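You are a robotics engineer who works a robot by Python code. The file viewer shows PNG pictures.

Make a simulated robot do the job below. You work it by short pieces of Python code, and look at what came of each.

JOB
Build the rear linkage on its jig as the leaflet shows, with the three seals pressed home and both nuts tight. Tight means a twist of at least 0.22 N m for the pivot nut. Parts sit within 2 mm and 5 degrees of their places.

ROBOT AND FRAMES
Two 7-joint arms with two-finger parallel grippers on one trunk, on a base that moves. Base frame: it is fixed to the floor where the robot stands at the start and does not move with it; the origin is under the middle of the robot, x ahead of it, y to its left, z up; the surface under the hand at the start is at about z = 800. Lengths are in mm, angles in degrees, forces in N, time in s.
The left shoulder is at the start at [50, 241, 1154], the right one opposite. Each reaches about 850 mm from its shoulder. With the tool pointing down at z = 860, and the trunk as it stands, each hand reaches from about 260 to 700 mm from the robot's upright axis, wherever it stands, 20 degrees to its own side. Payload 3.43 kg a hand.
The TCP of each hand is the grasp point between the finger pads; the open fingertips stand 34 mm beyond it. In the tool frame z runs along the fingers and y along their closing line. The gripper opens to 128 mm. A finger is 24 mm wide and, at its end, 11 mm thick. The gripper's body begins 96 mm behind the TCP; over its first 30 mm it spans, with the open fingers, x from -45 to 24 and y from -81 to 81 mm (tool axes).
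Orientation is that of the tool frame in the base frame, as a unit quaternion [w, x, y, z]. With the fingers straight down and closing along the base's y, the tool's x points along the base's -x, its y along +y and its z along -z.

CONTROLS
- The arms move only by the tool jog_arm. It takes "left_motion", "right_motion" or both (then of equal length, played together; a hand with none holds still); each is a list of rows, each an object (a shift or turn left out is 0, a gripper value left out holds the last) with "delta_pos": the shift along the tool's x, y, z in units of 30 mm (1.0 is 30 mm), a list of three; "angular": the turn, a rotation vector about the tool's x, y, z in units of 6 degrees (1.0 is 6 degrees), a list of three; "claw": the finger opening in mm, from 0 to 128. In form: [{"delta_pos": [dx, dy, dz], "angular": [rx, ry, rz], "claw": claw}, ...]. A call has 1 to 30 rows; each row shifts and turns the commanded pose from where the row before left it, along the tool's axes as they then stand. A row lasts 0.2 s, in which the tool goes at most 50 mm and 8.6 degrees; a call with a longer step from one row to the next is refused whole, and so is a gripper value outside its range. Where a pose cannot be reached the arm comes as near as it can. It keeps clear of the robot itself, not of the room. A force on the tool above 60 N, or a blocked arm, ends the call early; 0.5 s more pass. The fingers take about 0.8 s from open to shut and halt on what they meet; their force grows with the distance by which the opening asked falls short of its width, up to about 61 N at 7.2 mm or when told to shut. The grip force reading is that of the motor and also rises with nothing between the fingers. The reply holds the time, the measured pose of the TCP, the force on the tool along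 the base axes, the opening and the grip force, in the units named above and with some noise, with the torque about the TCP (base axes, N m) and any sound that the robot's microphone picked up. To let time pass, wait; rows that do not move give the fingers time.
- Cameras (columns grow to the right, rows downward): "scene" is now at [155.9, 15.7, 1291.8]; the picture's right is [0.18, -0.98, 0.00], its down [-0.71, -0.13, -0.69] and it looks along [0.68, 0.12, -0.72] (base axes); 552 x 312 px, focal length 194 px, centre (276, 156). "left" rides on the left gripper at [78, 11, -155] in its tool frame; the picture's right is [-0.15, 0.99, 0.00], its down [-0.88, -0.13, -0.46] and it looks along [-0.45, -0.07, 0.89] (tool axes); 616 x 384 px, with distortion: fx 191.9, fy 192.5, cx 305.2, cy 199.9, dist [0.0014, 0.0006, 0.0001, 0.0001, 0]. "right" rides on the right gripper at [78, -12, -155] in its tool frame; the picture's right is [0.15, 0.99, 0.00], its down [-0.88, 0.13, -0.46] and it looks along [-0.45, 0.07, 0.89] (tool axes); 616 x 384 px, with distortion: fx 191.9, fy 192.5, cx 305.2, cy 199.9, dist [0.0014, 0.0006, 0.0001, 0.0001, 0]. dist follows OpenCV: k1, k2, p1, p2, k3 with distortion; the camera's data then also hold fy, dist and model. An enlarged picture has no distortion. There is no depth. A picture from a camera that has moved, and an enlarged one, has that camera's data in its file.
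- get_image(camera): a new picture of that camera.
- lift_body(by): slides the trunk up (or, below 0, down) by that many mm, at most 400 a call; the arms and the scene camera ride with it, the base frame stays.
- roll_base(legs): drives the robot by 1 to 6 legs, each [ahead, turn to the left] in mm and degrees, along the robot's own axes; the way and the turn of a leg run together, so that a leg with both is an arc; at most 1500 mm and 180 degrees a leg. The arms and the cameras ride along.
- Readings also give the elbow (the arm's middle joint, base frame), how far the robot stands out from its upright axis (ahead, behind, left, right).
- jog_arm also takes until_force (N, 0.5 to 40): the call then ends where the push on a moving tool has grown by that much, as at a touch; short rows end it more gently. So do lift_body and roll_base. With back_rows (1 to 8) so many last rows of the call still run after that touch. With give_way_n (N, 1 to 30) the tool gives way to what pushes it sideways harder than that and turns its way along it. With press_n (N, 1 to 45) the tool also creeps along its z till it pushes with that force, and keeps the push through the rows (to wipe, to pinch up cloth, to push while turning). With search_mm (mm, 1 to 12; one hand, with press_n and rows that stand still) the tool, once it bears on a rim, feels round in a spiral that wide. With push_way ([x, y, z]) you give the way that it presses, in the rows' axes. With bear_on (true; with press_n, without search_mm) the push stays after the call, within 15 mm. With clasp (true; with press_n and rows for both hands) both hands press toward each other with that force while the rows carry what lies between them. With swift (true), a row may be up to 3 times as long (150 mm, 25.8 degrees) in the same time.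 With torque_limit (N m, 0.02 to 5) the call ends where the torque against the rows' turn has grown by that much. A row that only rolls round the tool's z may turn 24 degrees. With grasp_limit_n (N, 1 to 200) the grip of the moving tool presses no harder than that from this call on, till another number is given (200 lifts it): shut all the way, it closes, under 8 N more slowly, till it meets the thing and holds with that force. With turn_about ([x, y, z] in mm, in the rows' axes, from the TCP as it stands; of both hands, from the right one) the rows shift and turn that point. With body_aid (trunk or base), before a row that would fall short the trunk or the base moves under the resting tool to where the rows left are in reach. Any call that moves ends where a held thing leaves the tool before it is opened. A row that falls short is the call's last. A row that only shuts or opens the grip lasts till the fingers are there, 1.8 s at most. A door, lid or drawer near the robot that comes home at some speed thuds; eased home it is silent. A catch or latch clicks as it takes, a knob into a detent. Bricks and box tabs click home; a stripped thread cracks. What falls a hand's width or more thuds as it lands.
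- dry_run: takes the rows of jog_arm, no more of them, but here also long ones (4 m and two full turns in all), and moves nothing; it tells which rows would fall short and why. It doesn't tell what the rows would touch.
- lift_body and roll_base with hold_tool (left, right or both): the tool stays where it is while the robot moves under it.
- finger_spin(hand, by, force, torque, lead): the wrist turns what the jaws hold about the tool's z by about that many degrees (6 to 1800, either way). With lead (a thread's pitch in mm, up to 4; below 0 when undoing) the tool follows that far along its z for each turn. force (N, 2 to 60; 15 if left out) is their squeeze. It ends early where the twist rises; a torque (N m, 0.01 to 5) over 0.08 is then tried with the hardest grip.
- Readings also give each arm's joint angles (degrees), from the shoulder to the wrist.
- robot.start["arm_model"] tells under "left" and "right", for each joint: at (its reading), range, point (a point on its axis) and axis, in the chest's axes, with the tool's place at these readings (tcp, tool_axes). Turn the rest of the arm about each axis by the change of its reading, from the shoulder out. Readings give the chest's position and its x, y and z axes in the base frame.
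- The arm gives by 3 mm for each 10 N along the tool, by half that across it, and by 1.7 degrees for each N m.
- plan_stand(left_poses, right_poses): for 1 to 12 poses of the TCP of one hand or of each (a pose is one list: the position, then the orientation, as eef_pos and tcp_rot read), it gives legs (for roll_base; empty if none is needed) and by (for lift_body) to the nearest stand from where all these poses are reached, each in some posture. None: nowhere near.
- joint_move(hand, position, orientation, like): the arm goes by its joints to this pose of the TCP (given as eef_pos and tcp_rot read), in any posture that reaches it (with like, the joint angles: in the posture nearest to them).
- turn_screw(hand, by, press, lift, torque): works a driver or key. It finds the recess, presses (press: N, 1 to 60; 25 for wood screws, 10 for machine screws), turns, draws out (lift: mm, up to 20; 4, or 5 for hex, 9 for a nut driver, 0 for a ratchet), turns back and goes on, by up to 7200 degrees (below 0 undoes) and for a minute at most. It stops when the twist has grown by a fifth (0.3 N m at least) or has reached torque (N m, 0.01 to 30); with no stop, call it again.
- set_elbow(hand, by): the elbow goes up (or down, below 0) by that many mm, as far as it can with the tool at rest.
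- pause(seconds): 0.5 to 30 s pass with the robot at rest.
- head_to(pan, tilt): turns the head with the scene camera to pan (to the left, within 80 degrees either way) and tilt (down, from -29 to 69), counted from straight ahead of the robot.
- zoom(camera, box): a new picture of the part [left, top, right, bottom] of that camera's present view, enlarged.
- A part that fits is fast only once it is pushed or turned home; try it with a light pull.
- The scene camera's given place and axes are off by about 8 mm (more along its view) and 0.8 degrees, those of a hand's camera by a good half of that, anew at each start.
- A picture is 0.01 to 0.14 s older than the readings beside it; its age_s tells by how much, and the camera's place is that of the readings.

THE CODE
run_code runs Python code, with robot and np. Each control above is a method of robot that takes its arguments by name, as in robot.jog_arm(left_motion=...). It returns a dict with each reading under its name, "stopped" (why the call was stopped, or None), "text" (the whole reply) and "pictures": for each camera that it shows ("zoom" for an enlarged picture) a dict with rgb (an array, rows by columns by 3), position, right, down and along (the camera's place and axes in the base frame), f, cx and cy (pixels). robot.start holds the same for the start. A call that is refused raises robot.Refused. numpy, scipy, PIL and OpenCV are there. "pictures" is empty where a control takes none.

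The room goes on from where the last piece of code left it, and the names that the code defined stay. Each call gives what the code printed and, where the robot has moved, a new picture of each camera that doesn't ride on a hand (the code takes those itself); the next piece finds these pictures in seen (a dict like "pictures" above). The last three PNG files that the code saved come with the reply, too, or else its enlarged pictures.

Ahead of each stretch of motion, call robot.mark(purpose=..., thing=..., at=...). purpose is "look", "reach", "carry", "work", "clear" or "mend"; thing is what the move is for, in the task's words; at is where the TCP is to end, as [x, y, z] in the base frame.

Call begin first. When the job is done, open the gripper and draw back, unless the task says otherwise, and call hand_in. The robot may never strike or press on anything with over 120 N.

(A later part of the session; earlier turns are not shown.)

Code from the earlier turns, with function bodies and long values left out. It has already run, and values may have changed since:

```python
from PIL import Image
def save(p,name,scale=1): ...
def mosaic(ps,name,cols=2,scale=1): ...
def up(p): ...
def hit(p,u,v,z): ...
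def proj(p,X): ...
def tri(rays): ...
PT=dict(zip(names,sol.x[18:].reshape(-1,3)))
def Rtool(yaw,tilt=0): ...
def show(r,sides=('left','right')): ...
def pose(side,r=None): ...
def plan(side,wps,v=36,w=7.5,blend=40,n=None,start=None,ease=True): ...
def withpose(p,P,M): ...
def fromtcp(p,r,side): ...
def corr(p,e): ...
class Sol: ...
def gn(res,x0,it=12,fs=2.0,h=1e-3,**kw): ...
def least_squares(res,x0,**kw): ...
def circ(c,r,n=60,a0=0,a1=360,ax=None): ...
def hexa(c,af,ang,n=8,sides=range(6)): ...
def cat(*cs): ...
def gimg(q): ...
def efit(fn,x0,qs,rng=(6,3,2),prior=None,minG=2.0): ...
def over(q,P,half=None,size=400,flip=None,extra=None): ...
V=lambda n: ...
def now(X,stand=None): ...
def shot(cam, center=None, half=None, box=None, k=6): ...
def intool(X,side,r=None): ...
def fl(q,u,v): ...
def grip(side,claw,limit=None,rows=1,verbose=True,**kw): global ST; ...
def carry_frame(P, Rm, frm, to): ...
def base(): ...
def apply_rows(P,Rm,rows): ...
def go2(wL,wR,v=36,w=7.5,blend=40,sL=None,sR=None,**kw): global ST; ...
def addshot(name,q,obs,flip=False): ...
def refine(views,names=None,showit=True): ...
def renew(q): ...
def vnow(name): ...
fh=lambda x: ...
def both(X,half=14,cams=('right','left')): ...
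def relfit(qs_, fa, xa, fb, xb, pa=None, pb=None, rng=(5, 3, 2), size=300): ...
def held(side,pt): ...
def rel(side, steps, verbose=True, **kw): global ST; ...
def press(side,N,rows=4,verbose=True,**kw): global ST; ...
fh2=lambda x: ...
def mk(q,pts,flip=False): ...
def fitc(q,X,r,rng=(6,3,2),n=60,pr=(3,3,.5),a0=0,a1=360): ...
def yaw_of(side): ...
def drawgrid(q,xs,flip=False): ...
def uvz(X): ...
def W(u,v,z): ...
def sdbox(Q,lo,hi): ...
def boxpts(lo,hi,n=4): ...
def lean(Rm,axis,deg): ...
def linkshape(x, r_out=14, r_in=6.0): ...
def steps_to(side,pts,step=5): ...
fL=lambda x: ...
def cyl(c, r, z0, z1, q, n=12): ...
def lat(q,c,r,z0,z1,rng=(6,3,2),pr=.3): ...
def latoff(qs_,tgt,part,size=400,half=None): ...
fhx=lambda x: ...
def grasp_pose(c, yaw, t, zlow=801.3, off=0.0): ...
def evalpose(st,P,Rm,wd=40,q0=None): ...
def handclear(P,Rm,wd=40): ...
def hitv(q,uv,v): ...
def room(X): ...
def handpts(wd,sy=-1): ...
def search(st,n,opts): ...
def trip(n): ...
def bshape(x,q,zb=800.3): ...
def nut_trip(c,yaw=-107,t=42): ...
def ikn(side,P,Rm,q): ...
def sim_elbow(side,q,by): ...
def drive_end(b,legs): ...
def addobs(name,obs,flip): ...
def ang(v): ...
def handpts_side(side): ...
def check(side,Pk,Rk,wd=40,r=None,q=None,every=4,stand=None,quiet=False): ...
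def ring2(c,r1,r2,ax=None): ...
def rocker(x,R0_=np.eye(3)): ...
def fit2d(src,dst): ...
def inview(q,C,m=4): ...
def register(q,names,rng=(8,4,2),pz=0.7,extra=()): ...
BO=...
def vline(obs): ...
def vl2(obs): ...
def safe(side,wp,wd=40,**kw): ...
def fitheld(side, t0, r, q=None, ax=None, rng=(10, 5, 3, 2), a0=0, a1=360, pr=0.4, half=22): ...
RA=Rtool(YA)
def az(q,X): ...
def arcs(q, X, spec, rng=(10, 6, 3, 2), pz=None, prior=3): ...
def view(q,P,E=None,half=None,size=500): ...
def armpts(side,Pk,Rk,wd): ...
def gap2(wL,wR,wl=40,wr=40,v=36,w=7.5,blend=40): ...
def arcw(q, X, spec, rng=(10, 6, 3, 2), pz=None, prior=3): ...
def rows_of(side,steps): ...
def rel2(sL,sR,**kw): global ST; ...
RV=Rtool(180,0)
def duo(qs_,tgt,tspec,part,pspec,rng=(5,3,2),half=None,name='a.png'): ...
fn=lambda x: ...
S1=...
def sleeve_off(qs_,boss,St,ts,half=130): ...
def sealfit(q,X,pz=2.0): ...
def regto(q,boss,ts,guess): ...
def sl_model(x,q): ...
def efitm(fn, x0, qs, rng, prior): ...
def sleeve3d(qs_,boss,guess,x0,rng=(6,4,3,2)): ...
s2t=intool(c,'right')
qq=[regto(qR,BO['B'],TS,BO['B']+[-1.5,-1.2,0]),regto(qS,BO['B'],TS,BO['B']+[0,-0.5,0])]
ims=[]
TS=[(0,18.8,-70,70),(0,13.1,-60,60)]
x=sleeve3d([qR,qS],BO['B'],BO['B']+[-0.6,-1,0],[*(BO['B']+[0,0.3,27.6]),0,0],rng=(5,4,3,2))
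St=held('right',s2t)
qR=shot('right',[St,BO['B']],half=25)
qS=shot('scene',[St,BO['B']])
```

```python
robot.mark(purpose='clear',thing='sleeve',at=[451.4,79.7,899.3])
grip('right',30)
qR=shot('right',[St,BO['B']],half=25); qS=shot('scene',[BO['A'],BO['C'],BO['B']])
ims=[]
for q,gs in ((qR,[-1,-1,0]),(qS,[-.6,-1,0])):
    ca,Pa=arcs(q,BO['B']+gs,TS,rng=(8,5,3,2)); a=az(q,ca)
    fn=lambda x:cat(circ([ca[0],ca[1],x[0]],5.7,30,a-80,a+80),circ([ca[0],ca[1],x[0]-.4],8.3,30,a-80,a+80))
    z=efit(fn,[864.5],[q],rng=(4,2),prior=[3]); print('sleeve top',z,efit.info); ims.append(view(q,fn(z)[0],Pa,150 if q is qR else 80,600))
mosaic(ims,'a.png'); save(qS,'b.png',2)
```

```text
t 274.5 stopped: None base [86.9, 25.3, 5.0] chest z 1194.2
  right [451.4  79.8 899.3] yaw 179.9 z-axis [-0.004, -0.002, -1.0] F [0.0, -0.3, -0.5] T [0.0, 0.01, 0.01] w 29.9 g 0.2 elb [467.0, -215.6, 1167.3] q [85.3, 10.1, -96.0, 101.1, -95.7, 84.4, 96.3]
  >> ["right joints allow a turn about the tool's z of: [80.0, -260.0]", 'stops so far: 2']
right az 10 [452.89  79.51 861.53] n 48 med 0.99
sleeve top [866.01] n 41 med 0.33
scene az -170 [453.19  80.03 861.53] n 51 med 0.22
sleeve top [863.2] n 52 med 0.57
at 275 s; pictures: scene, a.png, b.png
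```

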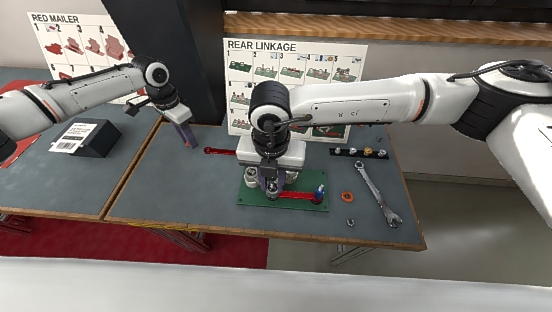

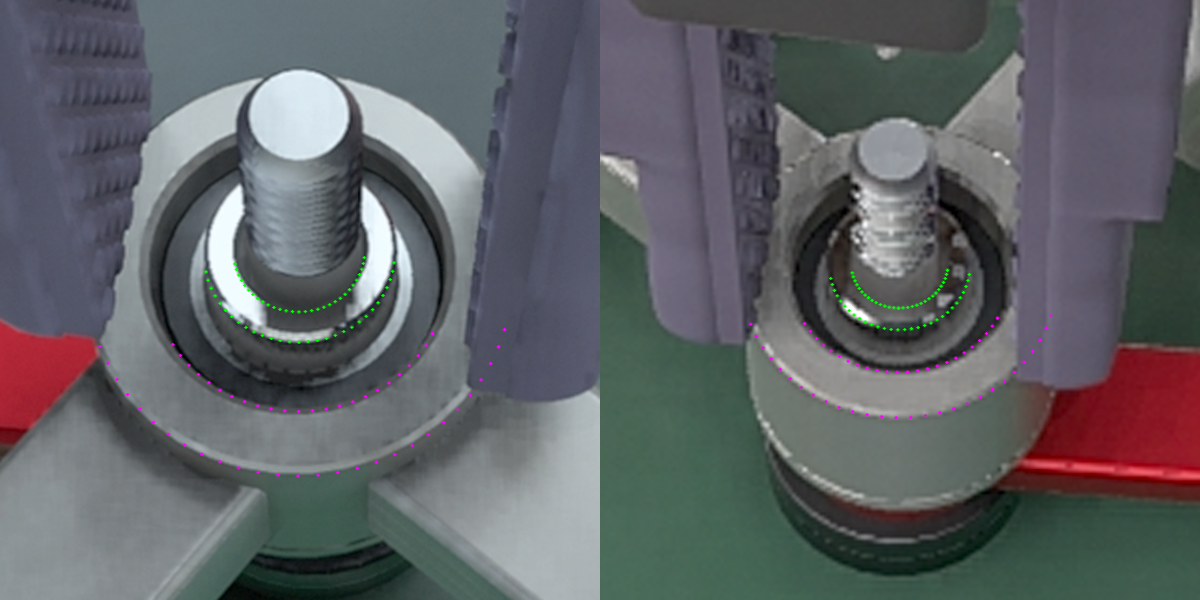

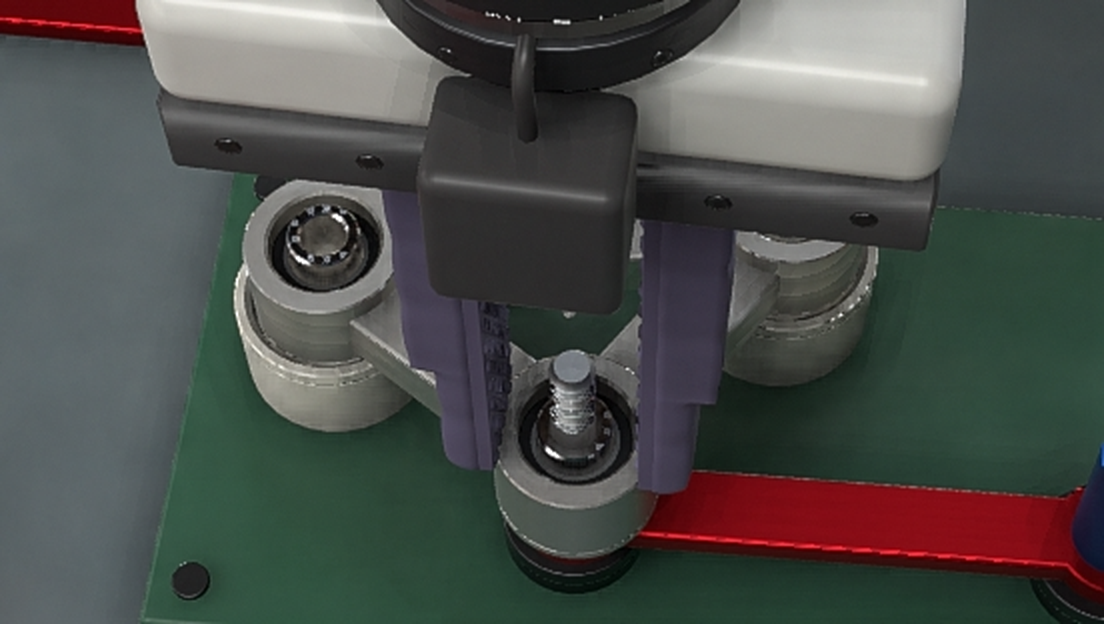

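```python
SES=[(0,8.75,-180,180),(0,15.9,130,230),(-1.2,16,-50,50),(-6,8.75,140,220)]
q1=shot('left',[S1],half=28); c,P=arcs(q1,held('left',[-0.4,0,30.0]),SES,rng=(6,4,2)); se1t=intool(c,'left'); print(se1t)
tL=np.array([493.2,145.6,875])-RA@se1t; print(tL)
wL=[([606,386,880],None,None,22),([505,175,935],RA,None),(tL+[0,0,18],RA,None),(tL,RA,None,14)]
S3=np.array([481.7,-134.9,806.3])
wR=[([455,80,940],None,46,25),([492,20,955],None,None),([486,-110,925],RV,None),([481.7,-134.9,875],RV,None),([481.7,-134.9,840],RV,None,14)]
print(np.round(plan('right',wR)[1]))
safe('right',wR,wd=46)
g,ok=gap2(wL,wR,31,46)
```

```text
left az 140 [609.5  391.19 806.8 ] n 126 med 0.51
[-1.09  0.01 30.  ]
[492.25 146.14 905.  ]
[[ 452.   80.  911.]
 [ 456.   77.  934.]
 [ 472.   52.  947.]
 [ 487.   22.  951.]
 [ 491.  -12.  948.]
 [ 489.  -45.  940.]
 [ 487.  -79.  932.]
 [ 486. -110.  918.]
 [ 483. -128.  889.]
 [ 482. -134.  867.]
 [ 482. -135.  854.]
 [ 482. -135.  845.]
 [ 482. -135.  840.]]
  near: {('fing', 'bench'): (10.0, 12)} q [  79.   49. -100.  117. -105.   77.   75.]
  dry: every row is in reach 13
gaps [205, 202, 198, 188, 188, 189, 192, 193, 182, 161, 140, 140, 140] every row is in reach
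at 275 s; pictures: scene, 782_zoom.png
```

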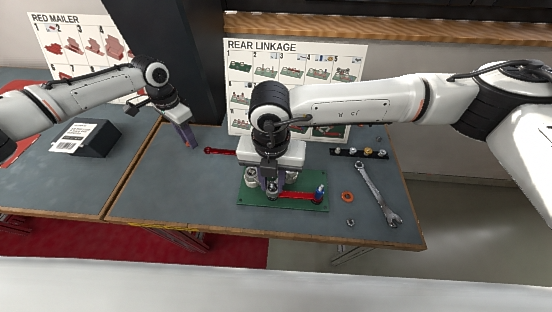

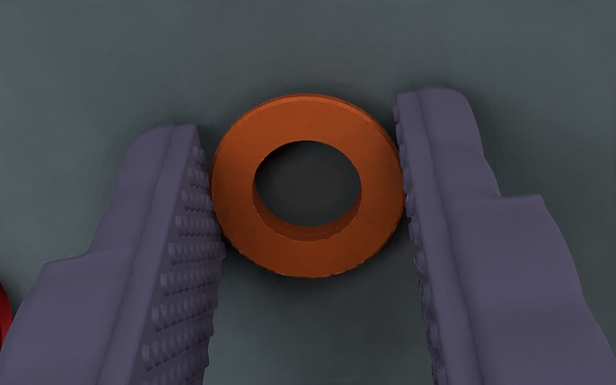

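```python
robot.mark(purpose='carry',thing='seal',at=tL.round(1).tolist())
go2(wL,wR)
Et=held('left',se1t); print(Et)
qL=shot('left',[Et,BO['A']],half=25); qS=shot('scene',[Et,BO['A']]); q3=shot('right',[S3],half=28)
P=cat(ring2(Et,16,8.75),circ(Et-[0,0,6],13))[0]; E=cat(circ(BO['A'],18.9),circ(BO['A']+[0,0,3],8.3),circ(BO['A']+[0,0,3],5.6))[0]
c3,P3=sealfit(q3,S3); print(intool(c3,'right'))
mosaic([view(qL,P,E,170),view(qS,P,E,100),view(q3,P3,None,190)],'a.png',3)
```

```text
t 277.6 stopped: None base [86.9, 25.3, 5.0] chest z 1195.6
  left [492.8 146.  905.8] yaw -30.3 z-axis [0.004, -0.007, -1.0] F [-0.1, -0.4, 0.1] T [0.01, 0.02, 0.01] w 30.8 g 15.3 elb [379.7, 427.5, 1143.3] q [79.5, 28.9, -87.5, 105.8, 80.4, -89.6, 41.7]
  right [ 483.4 -134.4  837.7] yaw -179.9 z-axis [0.006, 0.002, -1.0] F [-0.2, 0.1, 0.4] T [0.02, 0.01, 0.0] w 46.0 g 0.1 elb [390.2, -411.4, 1151.6] q [79.5, 48.8, -101.4, 116.7, -105.6, 75.9, 75.3]
  >> ["left joints allow a turn about the tool's z of: [210.0, -130.0]", "right joints allow a turn about the tool's z of: [100.0, -250.0]", 'stops so far: 2']
   err left [ 0.55 -0.14  0.8 ] [-0.42 -0.24 -0.27]
   err right [ 1.7  0.5 -2.3] [ 0.11 -0.34  0.11]
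[493.88 145.24 875.81]
right az 11 [ 482.87 -134.59  806.22] n 144 med 0.45
[-0.72  0.25 31.48]
at 278 s; pictures: scene, a.png
```

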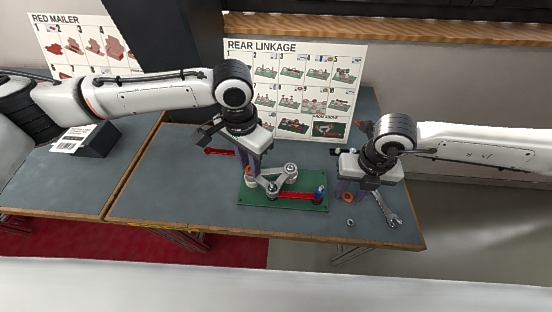

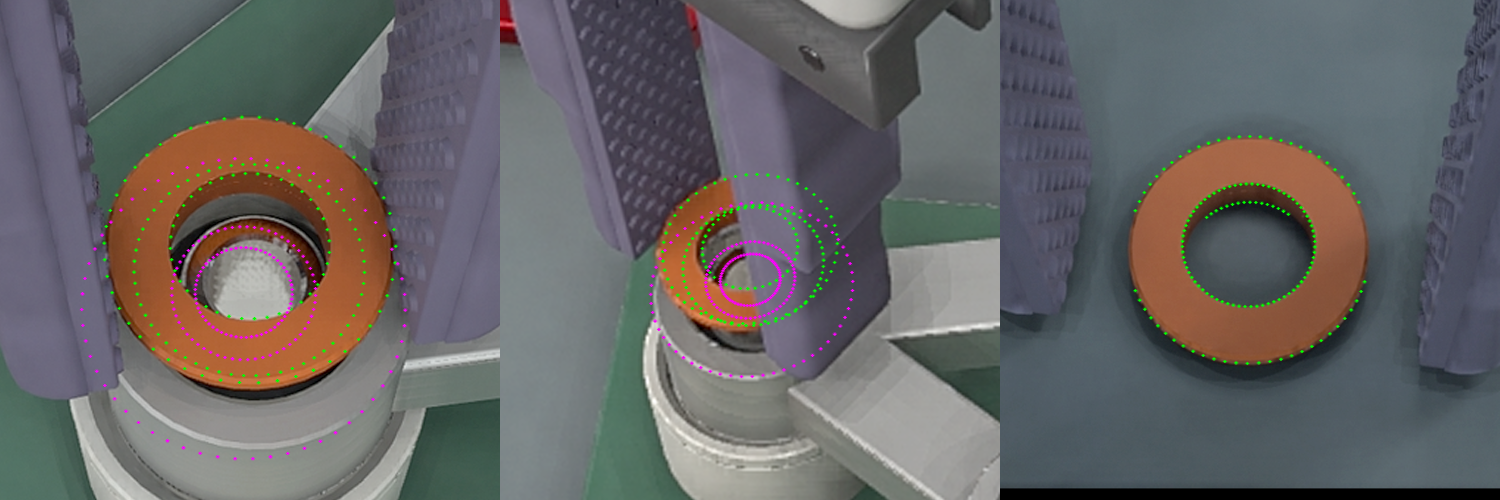

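```python
def sealoff(specs,boss,Et):
    rays=[];ims=[]
    for q,gs,ts,ps in specs:
        ca,Pa=arcs(q,boss+np.array(gs),ts,rng=(7,5,3,2)); cb,Pb=arcs(q,Et,ps,rng=(5,3,2)); d=cb-q['position']; rays.append((cb-ca,d/np.linalg.norm(d))); print('  ',cb-ca)
        ims.append(view(q,Pb,Pa,170 if q['cam']!='scene' else 95,600))
    o=tri(rays); print('offset',o); mosaic(ims,'a.png'); return o[0]
o=sealoff([(qL,[0.8,-1.7,0],[(0,18.8,-45,70),(0,13.1,-35,45),(3,8.4,130,230)],SES),(qS,[0,-.5,0],[(0,18.8,-80,5)],[(0,8.75,-150,-20),(0,15.9,-160,-90),(-1.2,16,-80,-5)])],BO['A'],Et)
```

```text
left az 139 [493.51 144.59 861.67] n 58 med 0.20
left az 139 [493.89 145.29 875.81] n 118 med 0.70
   [ 0.38  0.7  14.14]
scene az -159 [493.69 145.07 861.67] n 17 med 0.25
scene az -159 [493.38 146.24 875.81] n 55 med 0.24
   [-0.31  1.17 14.14]
offset (array([-0.11,  0.99, 14.48]), [0.37920173052918504, 0.37920173052918693])
at 278 s; pictures: a.png
```

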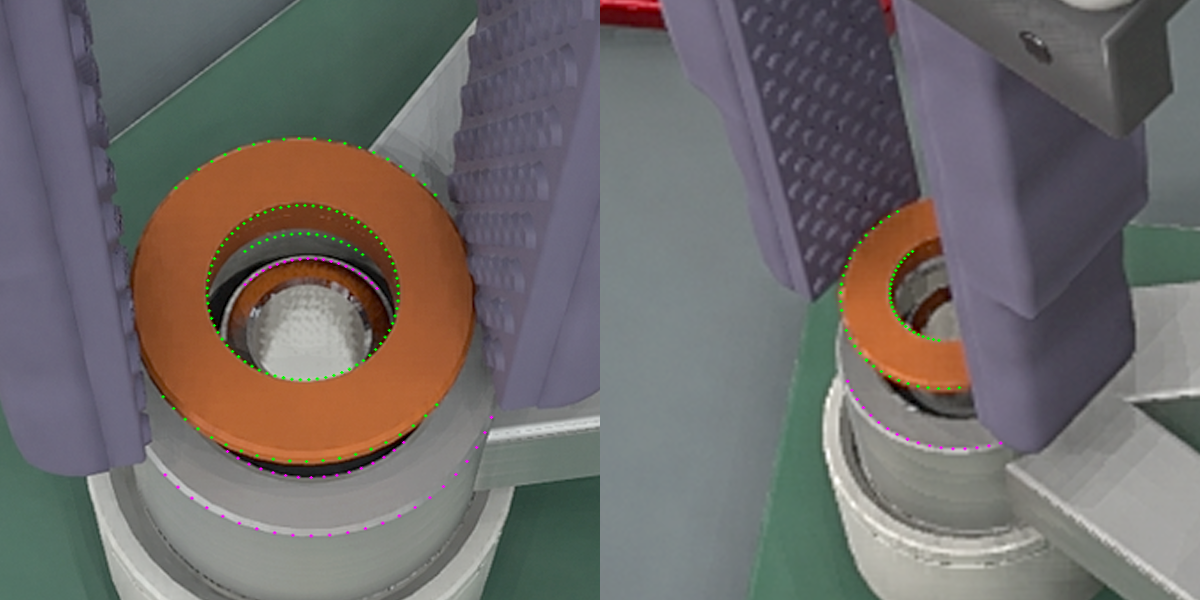

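```python
rel2([(-0.1,-1.2,-2),(0,0,-2)],[(0,0,-0.7),(0,0,-0.7)],until_force=5)
Et=held('left',se1t); qL=shot('left',[Et,BO['A']],half=25); qS=shot('scene',[Et,BO['A']]); q3=shot('right',[S3],half=28)
c3,P3=sealfit(q3,c3); print(intool(c3,'right'))
o=sealoff([(qL,[0,-1.7,0],[(0,18.8,-45,70),(3,8.4,130,230)],SES[:3]),(qS,[0,-1,0],[(0,18.8,-70,5)],[(0,8.75,-150,-20),(0,15.9,-160,-90),(-1.2,16,-80,-5)])],BO['A'],Et)
```

```text
t 278.4 stopped: None base [86.9, 25.3, 5.0] chest z 1195.6
  left [490.9 145.5 901.5] yaw -30.3 z-axis [0.004, -0.007, -1.0] F [0.4, 0.7, -0.3] T [0.03, 0.02, -0.01] w 30.8 g 14.9 elb [383.8, 424.7, 1140.7] q [79.0, 28.7, -87.8, 105.7, 79.9, -89.3, 41.9]
  right [ 483.5 -134.4  837.6] yaw -179.9 z-axis [0.006, 0.002, -1.0] F [0.1, 0.0, -0.5] T [0.0, 0.04, 0.0] w 46.0 g 0.0 elb [390.2, -411.4, 1151.6] q [79.4, 48.8, -101.5, 116.6, -105.7, 75.8, 75.3]
  >> ["left joints allow a turn about the tool's z of: [210.0, -130.0]", "right joints allow a turn about the tool's z of: [100.0, -250.0]", 'stops so far: 2']
   moved [('left', array([-1.9, -0.5, -4.3])), ('right', array([ 0.1,  0. , -0.1]))]
right az 11 [ 482.77 -134.47  806.85] n 144 med 0.48
[-0.91  0.13 30.74]
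left az 140 [493.71 145.7  861.67] n 26 med 0.63
left az 139 [492.02 144.74 871.51] n 112 med 0.74
   [-1.68 -0.97  9.84]
scene az -159 [492.77 145.49 861.67] n 15 med 0.09
scene az -159 [493.21 144.59 871.51] n 55 med 0.21
   [ 0.44 -0.91  9.84]
offset (array([-1.32, -0.97, 11.26]), [0.8790712071103765, 0.8790712071103772])
at 278 s; pictures: scene, a.png
```

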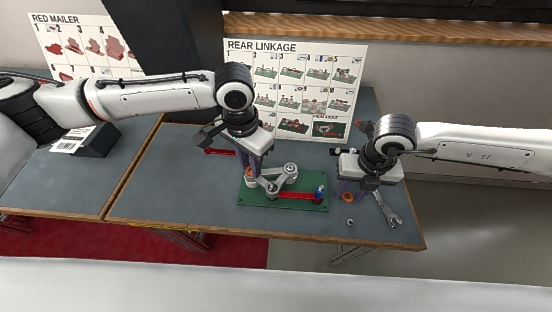

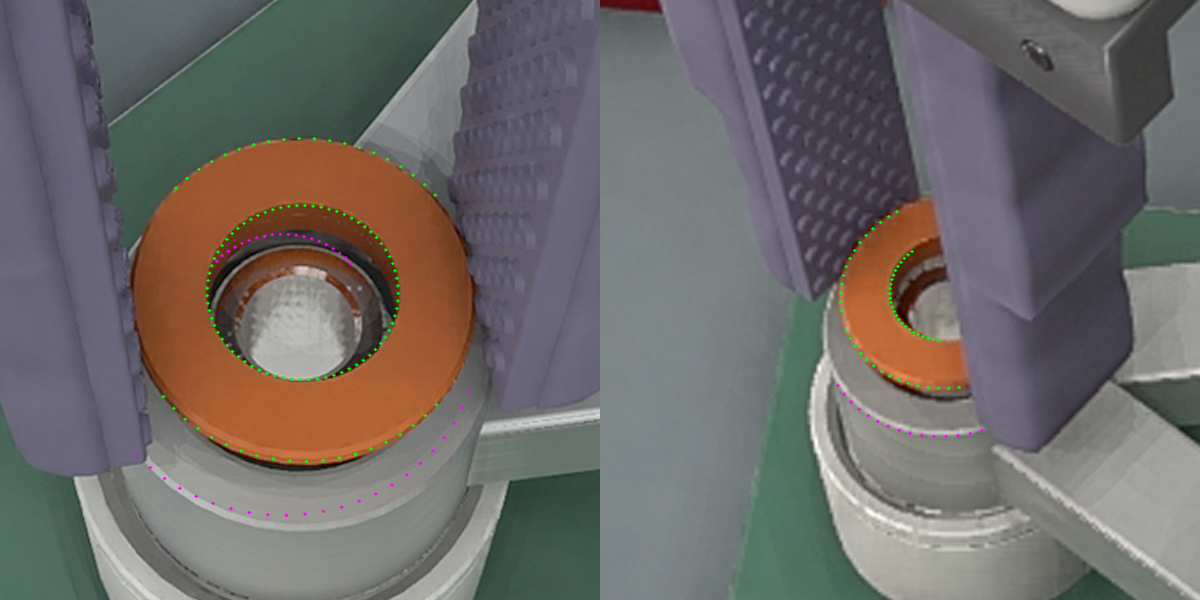

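```python
o=sealoff([(qL,[-1.2,-0.9,0],[(0,18.8,-45,70),(3,8.4,130,230),(3,5.4,110,250)],SES[:3]),(qS,[-0.5,-.5,0],[(0,18.8,-100,5)],[(0,8.75,-150,-20),(0,15.9,-160,-90),(-1.2,16,-80,-5)])],BO['A'],Et)
```

```text
left az 140 [491.82 145.41 861.67] n 71 med 0.58
left az 139 [492.02 144.74 871.51] n 112 med 0.74
   [ 0.2  -0.68  9.84]
scene az -159 [492.77 145.46 861.67] n 20 med 0.09
scene az -159 [493.21 144.59 871.51] n 55 med 0.21
   [ 0.44 -0.87  9.84]
offset (array([ 0.39, -0.8 ,  9.67]), [0.13879172067369033, 0.13879172067369064])
at 278 s; pictures: a.png
```

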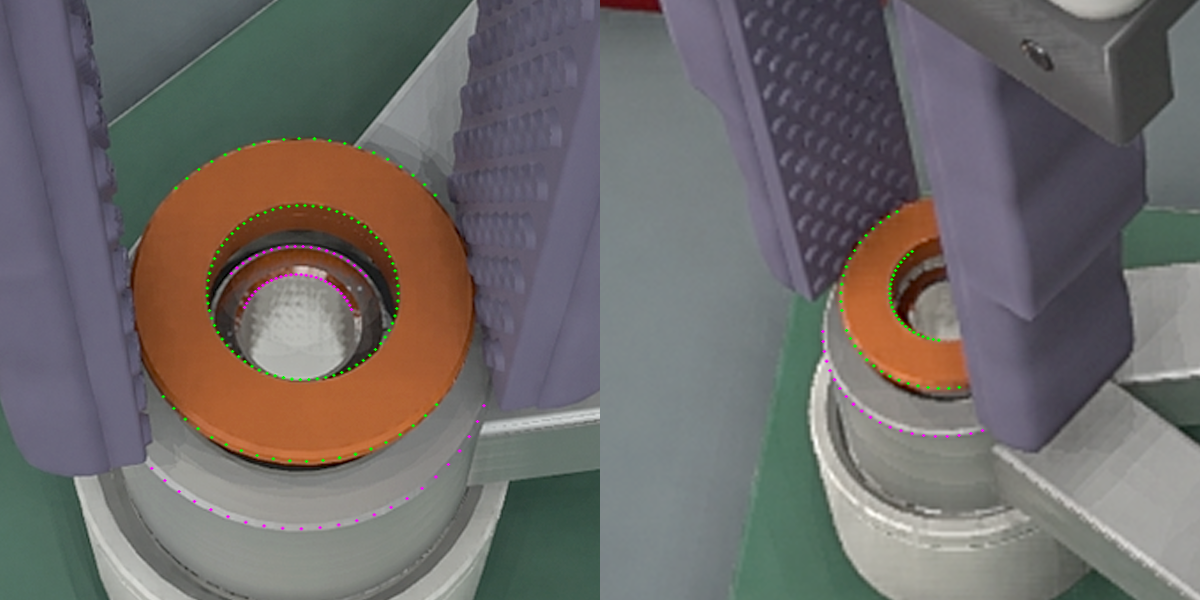

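```python
rel('left',[(-0.3,0.65,-0.3),(0,0,-1),(0,0,-1.5),(0,0,-1.5),(0,0,-1.5),(0,0,-1.5),(0,0,-1.5)],until_force=6)
Et=held('left',se1t); qL=shot('left',[Et,BO['A']],half=25); qS=shot('scene',[Et,BO['A']])
o=sealoff([(qL,[-1.2,-0.9,0],[(0,18.8,-45,70),(3,8.4,130,230),(3,5.4,110,250)],SES[:3]),(qS,[-0.8,-.8,0],[(0,18.8,-100,5)],[(0,8.75,-150,-20),(0,15.9,-160,-90),(-1.2,16,-80,-5)])],BO['A'],Et)
```

```text
t 280.3 stopped: stopped in row 7 (left hand): the force on the tool changed by as much as was asked; the commanded pose now lies on the row's line, as far along as the tool got base [86.9, 25.3, 5.0] chest z 1195.6
  left [492.  146.1 897.9] yaw -30.3 z-axis [0.004, -0.007, -1.0] F [-0.2, -0.3, 0.4] T [0.01, 0.04, 0.0] w 30.8 g 14.2 elb [381.1, 426.0, 1137.6] q [78.6, 28.8, -88.0, 105.7, 79.4, -89.0, 41.8]
  >> ["left joints allow a turn about the tool's z of: [210.0, -130.0]", 'stops so far: 2', "stopped in row 7 (left hand): the force on the tool changed by as much as was asked; the commanded pose now lies on the row's line, as far along as the tool got"]
   moved [ 1.1  0.6 -3.6]
left az 139 [493.21 145.15 861.67] n 71 med 0.28
left az 139 [493.15 145.35 867.91] n 111 med 0.68
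   [-0.06  0.2   6.24]
scene az -159 [492.79 145.31 861.67] n 20 med 0.14
scene az -159 [492.9  145.32 867.91] n 55 med 0.26
   [0.11 0.02 6.24]
offset (array([0.11, 0.09, 6.04]), [0.10477313549249907, 0.10477313549249986])
at 280 s; pictures: scene, a.png
```

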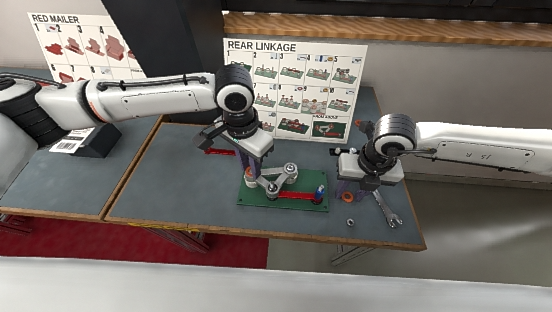

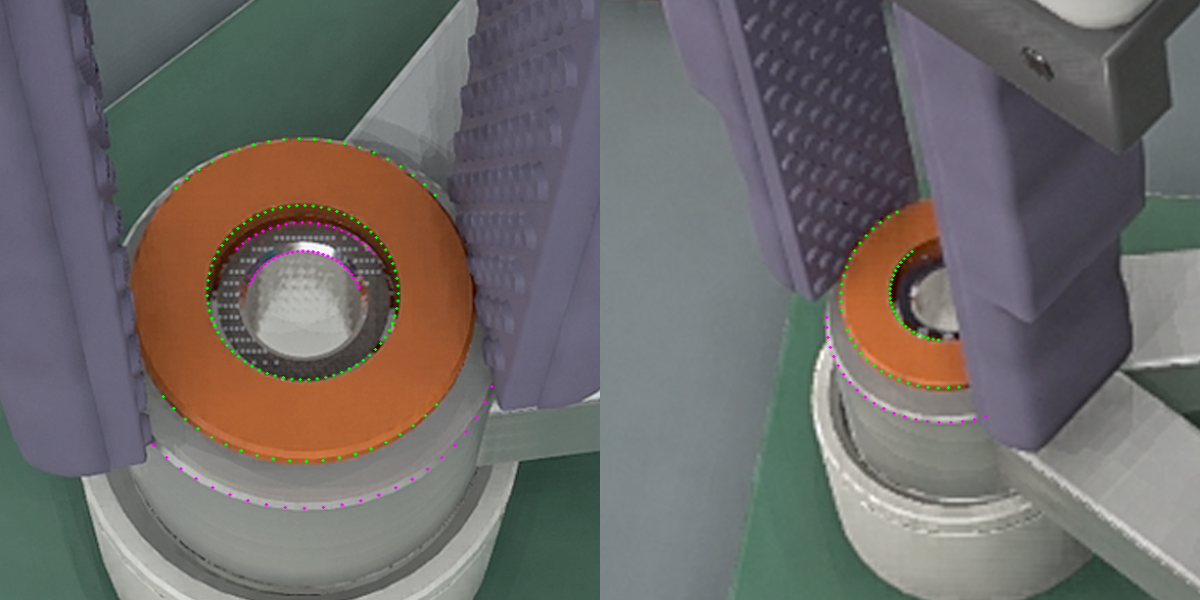

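```python
robot.mark(purpose='work',thing='seal',at=[492,146,897])
ST=robot.jog_arm(left_motion=[dict(claw=37)],right_motion=[dict(claw=0)],grasp_limit_n=16)
ST=robot.jog_arm(left_motion=rows_of('left',[(0.8,-0.5,4),(0,0,2.5)])+[dict(claw=21)]); show(ST)
qL=shot('left',[Et,BO['A']],half=25); qS=shot('scene',[Et,BO['A']])
c,P=arcs(qL,[493.2,145.3,866.8],SES[:3],rng=(8,5,3,2)); print(intool(c,'left'))
mosaic([view(qL,P,None,170,600),view(qS,P,None,95,600)],'a.png')
```

```text
t 283.6 stopped: None base [86.9, 25.3, 5.0] chest z 1195.6
  left [491.9 145.9 904.7] yaw -30.3 z-axis [0.003, -0.005, -1.0] F [-0.9, 0.7, -0.1] T [-0.03, -0.02, -0.01] w 22.1 g 0.1 elb [383.1, 424.0, 1141.5] q [79.2, 28.7, -87.4, 105.7, 80.1, -89.7, 41.9]
  right [ 483.3 -134.5  837.8] yaw -179.9 z-axis [0.006, 0.002, -1.0] F [1.0, -0.6, 0.5] T [-0.01, -0.03, 0.01] w 30.9 g 16.0 elb [390.2, -411.4, 1151.6] q [79.4, 48.8, -101.5, 116.7, -105.7, 75.8, 75.3]
  >> ["left joints allow a turn about the tool's z of: [210.0, -130.0]", 'stops so far: 2']
left az 140 [492.03 145.9  866.8 ] n 110 med 0.51
[ 0.08  0.18 37.9 ]
at 284 s; pictures: scene, a.png
```

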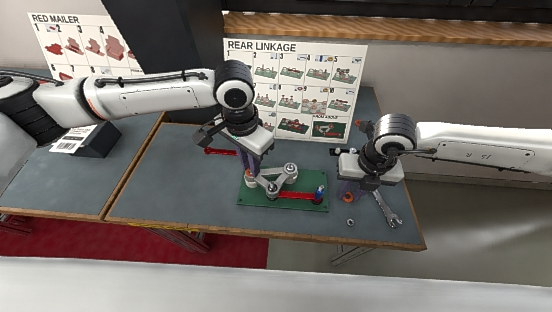

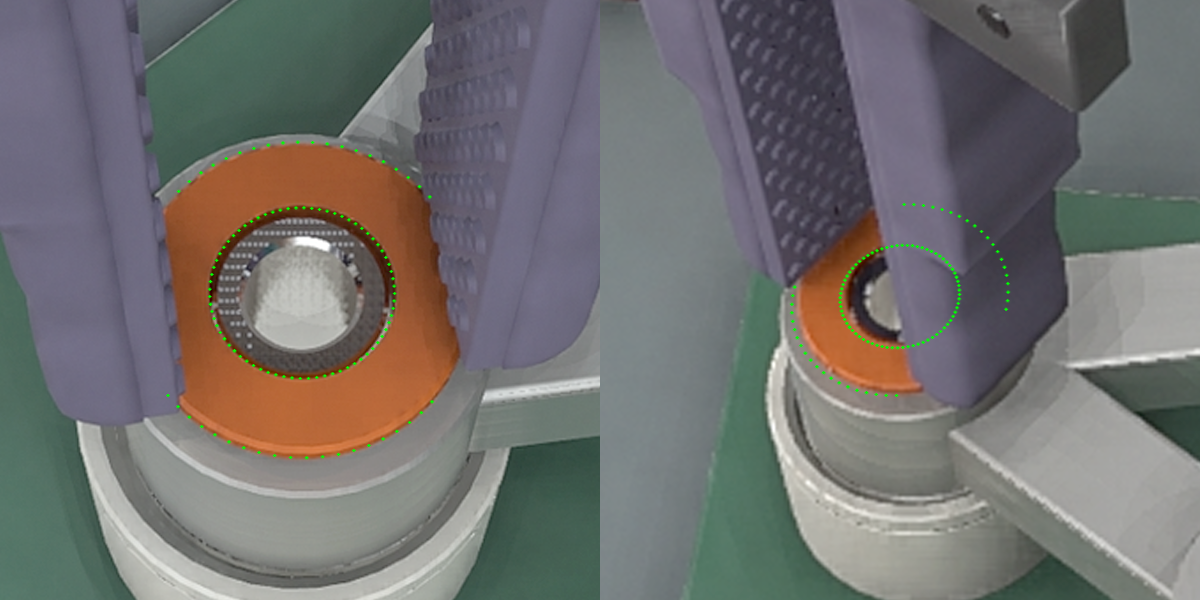

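```python
robot.mark(purpose='work',thing='seal',at=[492,146,897])
press('left',35,rows=8)
qL=shot('left',[Et,BO['A']],half=25); qS=shot('scene',[Et,BO['A']])
mosaic([view(qL,[BO['A']],None,170,600),view(qS,[BO['A']],None,80,600)],'a.png')
```

```text
t 285.4 stopped: None base [86.9, 25.3, 5.0] chest z 1195.1
  left [493.2 144.2 900.3] yaw -30.3 z-axis [0.004, 0.001, -1.0] F [-6.2, 4.5, 34.8] T [0.22, 0.28, 0.07] w 22.1 g 0.1 elb [381.2, 424.7, 1141.0] q [78.5, 28.4, -87.6, 105.1, 79.3, -89.5, 41.5]
  >> ["left joints allow a turn about the tool's z of: [210.0, -130.0]", 'heard: snap', 'stops so far: 2']
   moved [ 1.3 -1.7 -4.4]
at 285 s; pictures: scene, a.png
```

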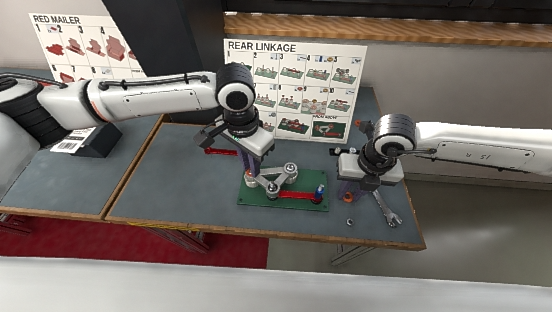

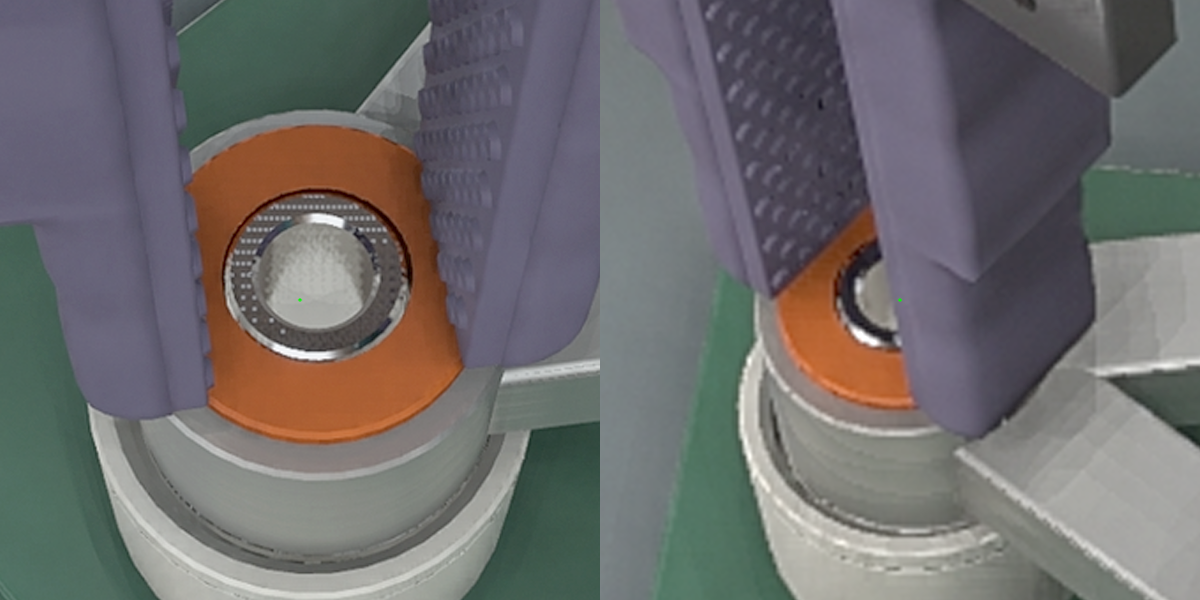

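```python
def seated(q,guess,half=170):
    a=az(q,guess)
    fn=lambda x:cat(circ([x[0],x[1],861.5],18.8,24,a-45,a+45),circ([x[0],x[1],861.5],18.8,16,a+150,a+210),circ([x[0],x[1],x[2]],15.6,20,a+140,a+220),circ([x[0],x[1],x[2]-1.3],16,20,a-40,a+40),circ([x[0],x[1],x[2]],8.75,20,a+120,a+240),circ([x[0],x[1],x[3]],5.6,40))
    x=efit(fn,[guess[0],guess[1],863.8,864.5],[q],rng=(6,4,3,2),prior=[3,3,2,2]); print(q['cam'],x,efit.info); return view(q,fn(x)[0],None,half,700)
g=hit(qL,*fl(qL,0,0),861.5)
uv=proj(qL,[BO['A']])[0]; g=hit(qL,uv[0]-18*340/600,uv[1]+22*340/600,864.3); print(g)
mosaic([seated(qL,g)],'a.png',1)
```

```text
[493.35 144.24 864.3 ]
left [493.49 144.26 865.16 864.76] n 130 med 0.59
at 285 s; pictures: a.png
```

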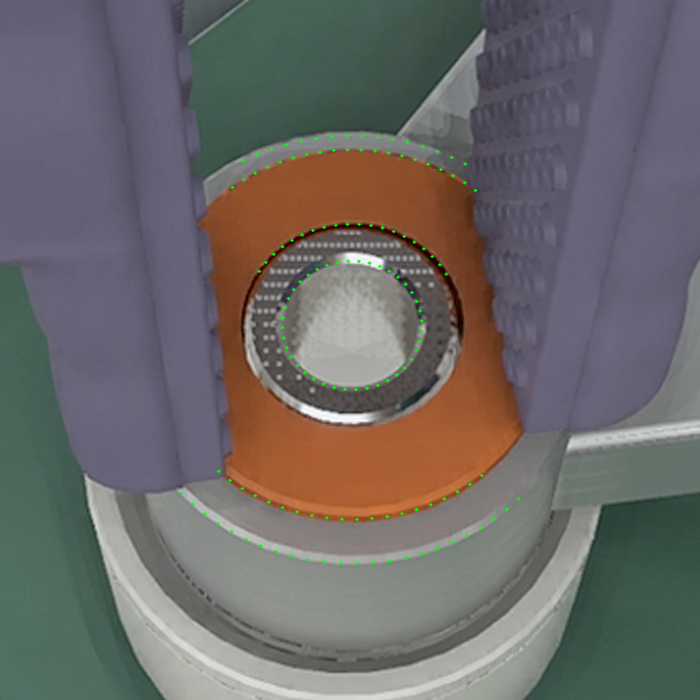

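```python
qL0=qL
press('left',45,rows=5)
qL=shot('left',[Et,BO['A']],half=25)
mosaic([seated(qL0,g),seated(qL,g+np.r_[pose('left')[0][:2]-np.array(qL0['rd']['left_eef_pos'][:2]),0])],'a.png',2)
```

```text
t 286.6 stopped: None base [86.9, 25.3, 5.0] chest z 1196.7
  left [493.1 144.2 900.2] yaw -30.3 z-axis [0.008, -0.002, -1.0] F [-6.8, 6.4, 44.7] T [0.22, 0.33, 0.01] w 22.1 g 0.2 elb [381.2, 424.7, 1141.0] q [78.4, 28.4, -87.6, 105.0, 79.2, -89.5, 41.4]
  >> ["left joints allow a turn about the tool's z of: [210.0, -130.0]", 'stops so far: 2']
   moved [-0.1  0.  -0.1]
left [493.49 144.26 865.16 864.76] n 130 med 0.59
left [493.4  144.1  865.37 865.05] n 118 med 0.45
at 287 s; pictures: scene, a.png
```

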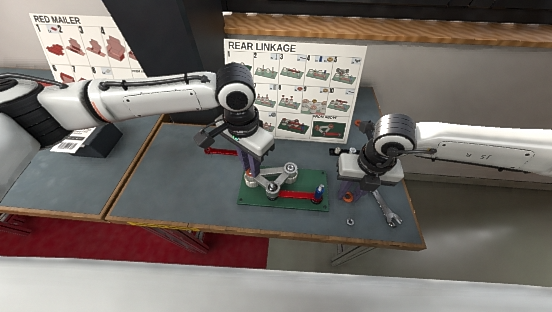

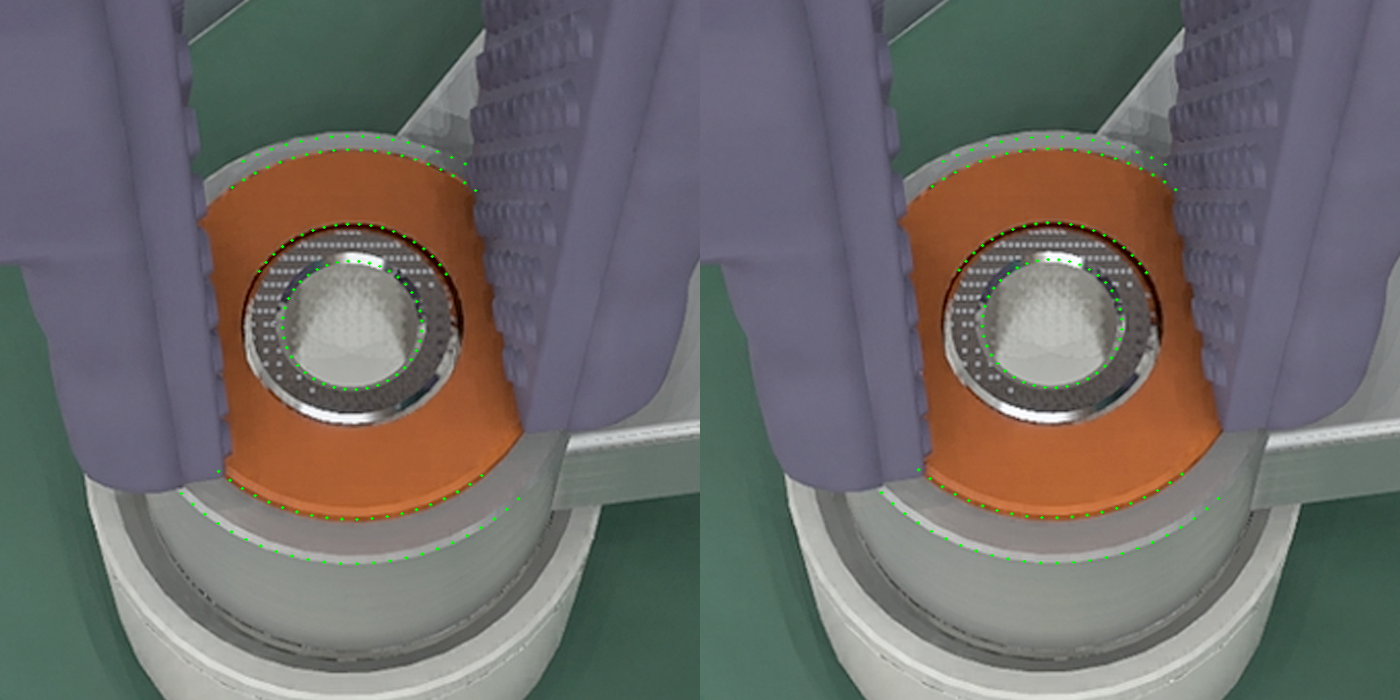

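```python
q3=shot('right',[S3],half=28); c,P=arcs(q3,held('right',[-0.9,0,30.7]),SES,rng=(6,4,2)); se3t=intool(c,'right'); print(se3t)
robot.mark(purpose='clear',thing='seal',at=[493,145,915])
rel('left',[(0,0,8),(0,0,14)],verbose=False); show(ST,('left',))
tR=np.array([453.5,80.8,892+6+5])-RV@se3t; print(tR)
wR=[([484,-132,890],None,None,22),([494,-70,950],RV,None),([465,55,955],RV,None),(tR+[0,0,12],RV,None),(tR,RV,None,14)]
LK=(PT['lk1']+PT['lk2'])/2; RL=Rtool(-88.3); print(LK)
wL=[([520,190,935],None,36),([590.5,259.6,880],RL,None),([590.5,259.6,839],RL,None,14)]
print(np.round(plan('right',wR)[1]))
safe('left',wL,wd=36)
g,ok=gap2(wL,wR,36,31)
```

```text
right az 10 [ 479.29 -135.08  806.89] n 128 med 0.49
[-1.02 -0.06 30.7 ]
t 287.5 stopped: None base [87.0, 25.3, 5.0] chest z 1195.0
  left [491.9 146.  899.3] yaw -30.3 z-axis [0.003, -0.003, -1.0] F [-0.3, -0.7, -0.9] T [-0.01, -0.01, 0.0] w 22.1 g 0.0 elb [378.0, 428.6, 1140.9] q [78.5, 28.8, -87.2, 105.8, 79.5, -89.8, 41.7]
  >> ["left joints allow a turn about the tool's z of: [210.0, -130.0]", 'stops so far: 2']
[454.52  80.74 933.7 ]
[590.54 259.61 807.36]
[[ 483. -134.  849.]
 [ 483. -133.  870.]
 [ 485. -128.  890.]
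 [ 488. -107.  915.]
 [ 491.  -82.  936.]
 [ 489.  -52.  949.]
 [ 482.  -19.  952.]
 [ 475.   13.  953.]
 [ 467.   45.  955.]
 [ 457.   75.  948.]
 [ 455.   81.  938.]
 [ 455.   81.  934.]]
  near: {('fing', 'bench'): (9.0, 13)} q [ 76.  34. -90.  81.  80. -80. -45.]
  dry: every row is in reach 14
gaps [151, 176, 187, 187, 179, 171, 159, 148, 135, 121, 107, 90, 89, 90] every row is in reach
at 287 s; pictures: scene, 817_zoom.png
```

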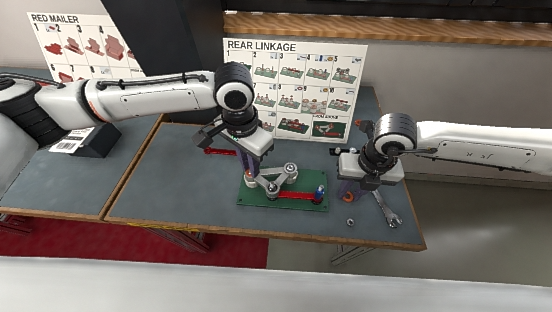

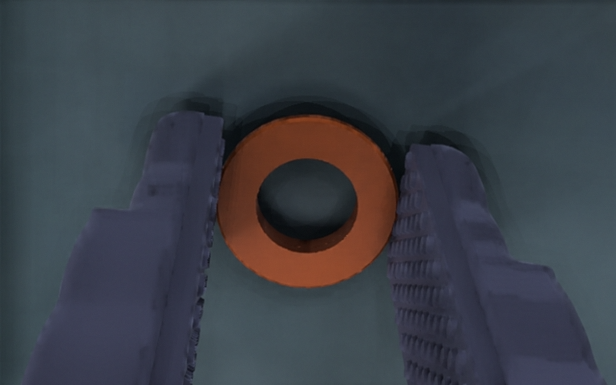

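```python
wL=[([493,147,935],None,None,22),([540,215,925],None,36),([590.5,259.6,880],RL,None),([590.5,259.6,839],RL,None,14)]
g,ok=gap2(wL,wR,36,31)
if ok and g>40:
    robot.mark(purpose='carry',thing='seal',at=tR.round(1).tolist())
    go2(wL,wR)
    Et=held('right',se3t); print(Et)
    qR=shot('right',[Et,BO['B']],half=25); qS=shot('scene',[Et,BO['B']]); q1=shot('left',[PT['lk1'],PT['lk2']],half=25)
    o=sealoff([(qR,[0,-1,0],[(0,18.8,-80,80),(0,13.1,-60,60)],SES[:3]),(qS,[-0.6,-1,0],[(0,18.8,-80,80),(0,13.1,-60,60)],SES[:3])],BO['B'],Et)
    Image.fromarray(mk(q1,[PT['lk1'],PT['lk2']],True)).save('b.png')
```

```text
gaps [139, 143, 169, 191, 189, 181, 171, 159, 147, 137, 127, 114, 103, 90, 89, 90] every row is in reach
t 291.1 stopped: None base [86.9, 25.3, 5.0] chest z 1195.8
  left [591.5 260.5 840.1] yaw -88.2 z-axis [-0.004, -0.004, -1.0] F [0.1, 0.4, 0.1] T [-0.05, 0.02, 0.0] w 35.8 g 0.1 elb [361.8, 448.8, 1124.9] q [74.9, 33.6, -88.6, 80.6, 79.0, -81.2, -45.3]
  right [453.2  79.5 931.3] yaw -179.9 z-axis [-0.002, -0.0, -1.0] F [-0.2, 0.1, 0.5] T [0.01, 0.01, -0.02] w 30.9 g 16.2 elb [467.2, -220.7, 1186.2] q [88.1, 10.6, -93.3, 101.9, -92.5, 86.9, 96.1]
  >> ["left joints allow a turn about the tool's z of: [120.0, -220.0]", "right joints allow a turn about the tool's z of: [80.0, -260.0]", 'stops so far: 2']
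   err left [1.  0.9 1.1] [-0.25  0.24  0.08]
   err right [-1.32 -1.24 -2.4 ] [0.   0.11 0.11]
[452.12  79.56 900.6 ]
right az 10 [452.54  80.19 861.53] n 54 med 0.24
right az 10 [452.15  79.55 900.6 ] n 112 med 0.46
   [-0.39 -0.63 39.07]
scene az -170 [453.24  80.13 861.53] n 56 med 0.25
scene az -171 [452.35  79.36 900.6 ] n 112 med 0.24
   [-0.89 -0.77 39.07]
offset (array([-0.61, -0.7 , 38.53]), [0.024054230269040647, 0.02405423026904039])
at 291 s; pictures: scene, a.png, b.png
```

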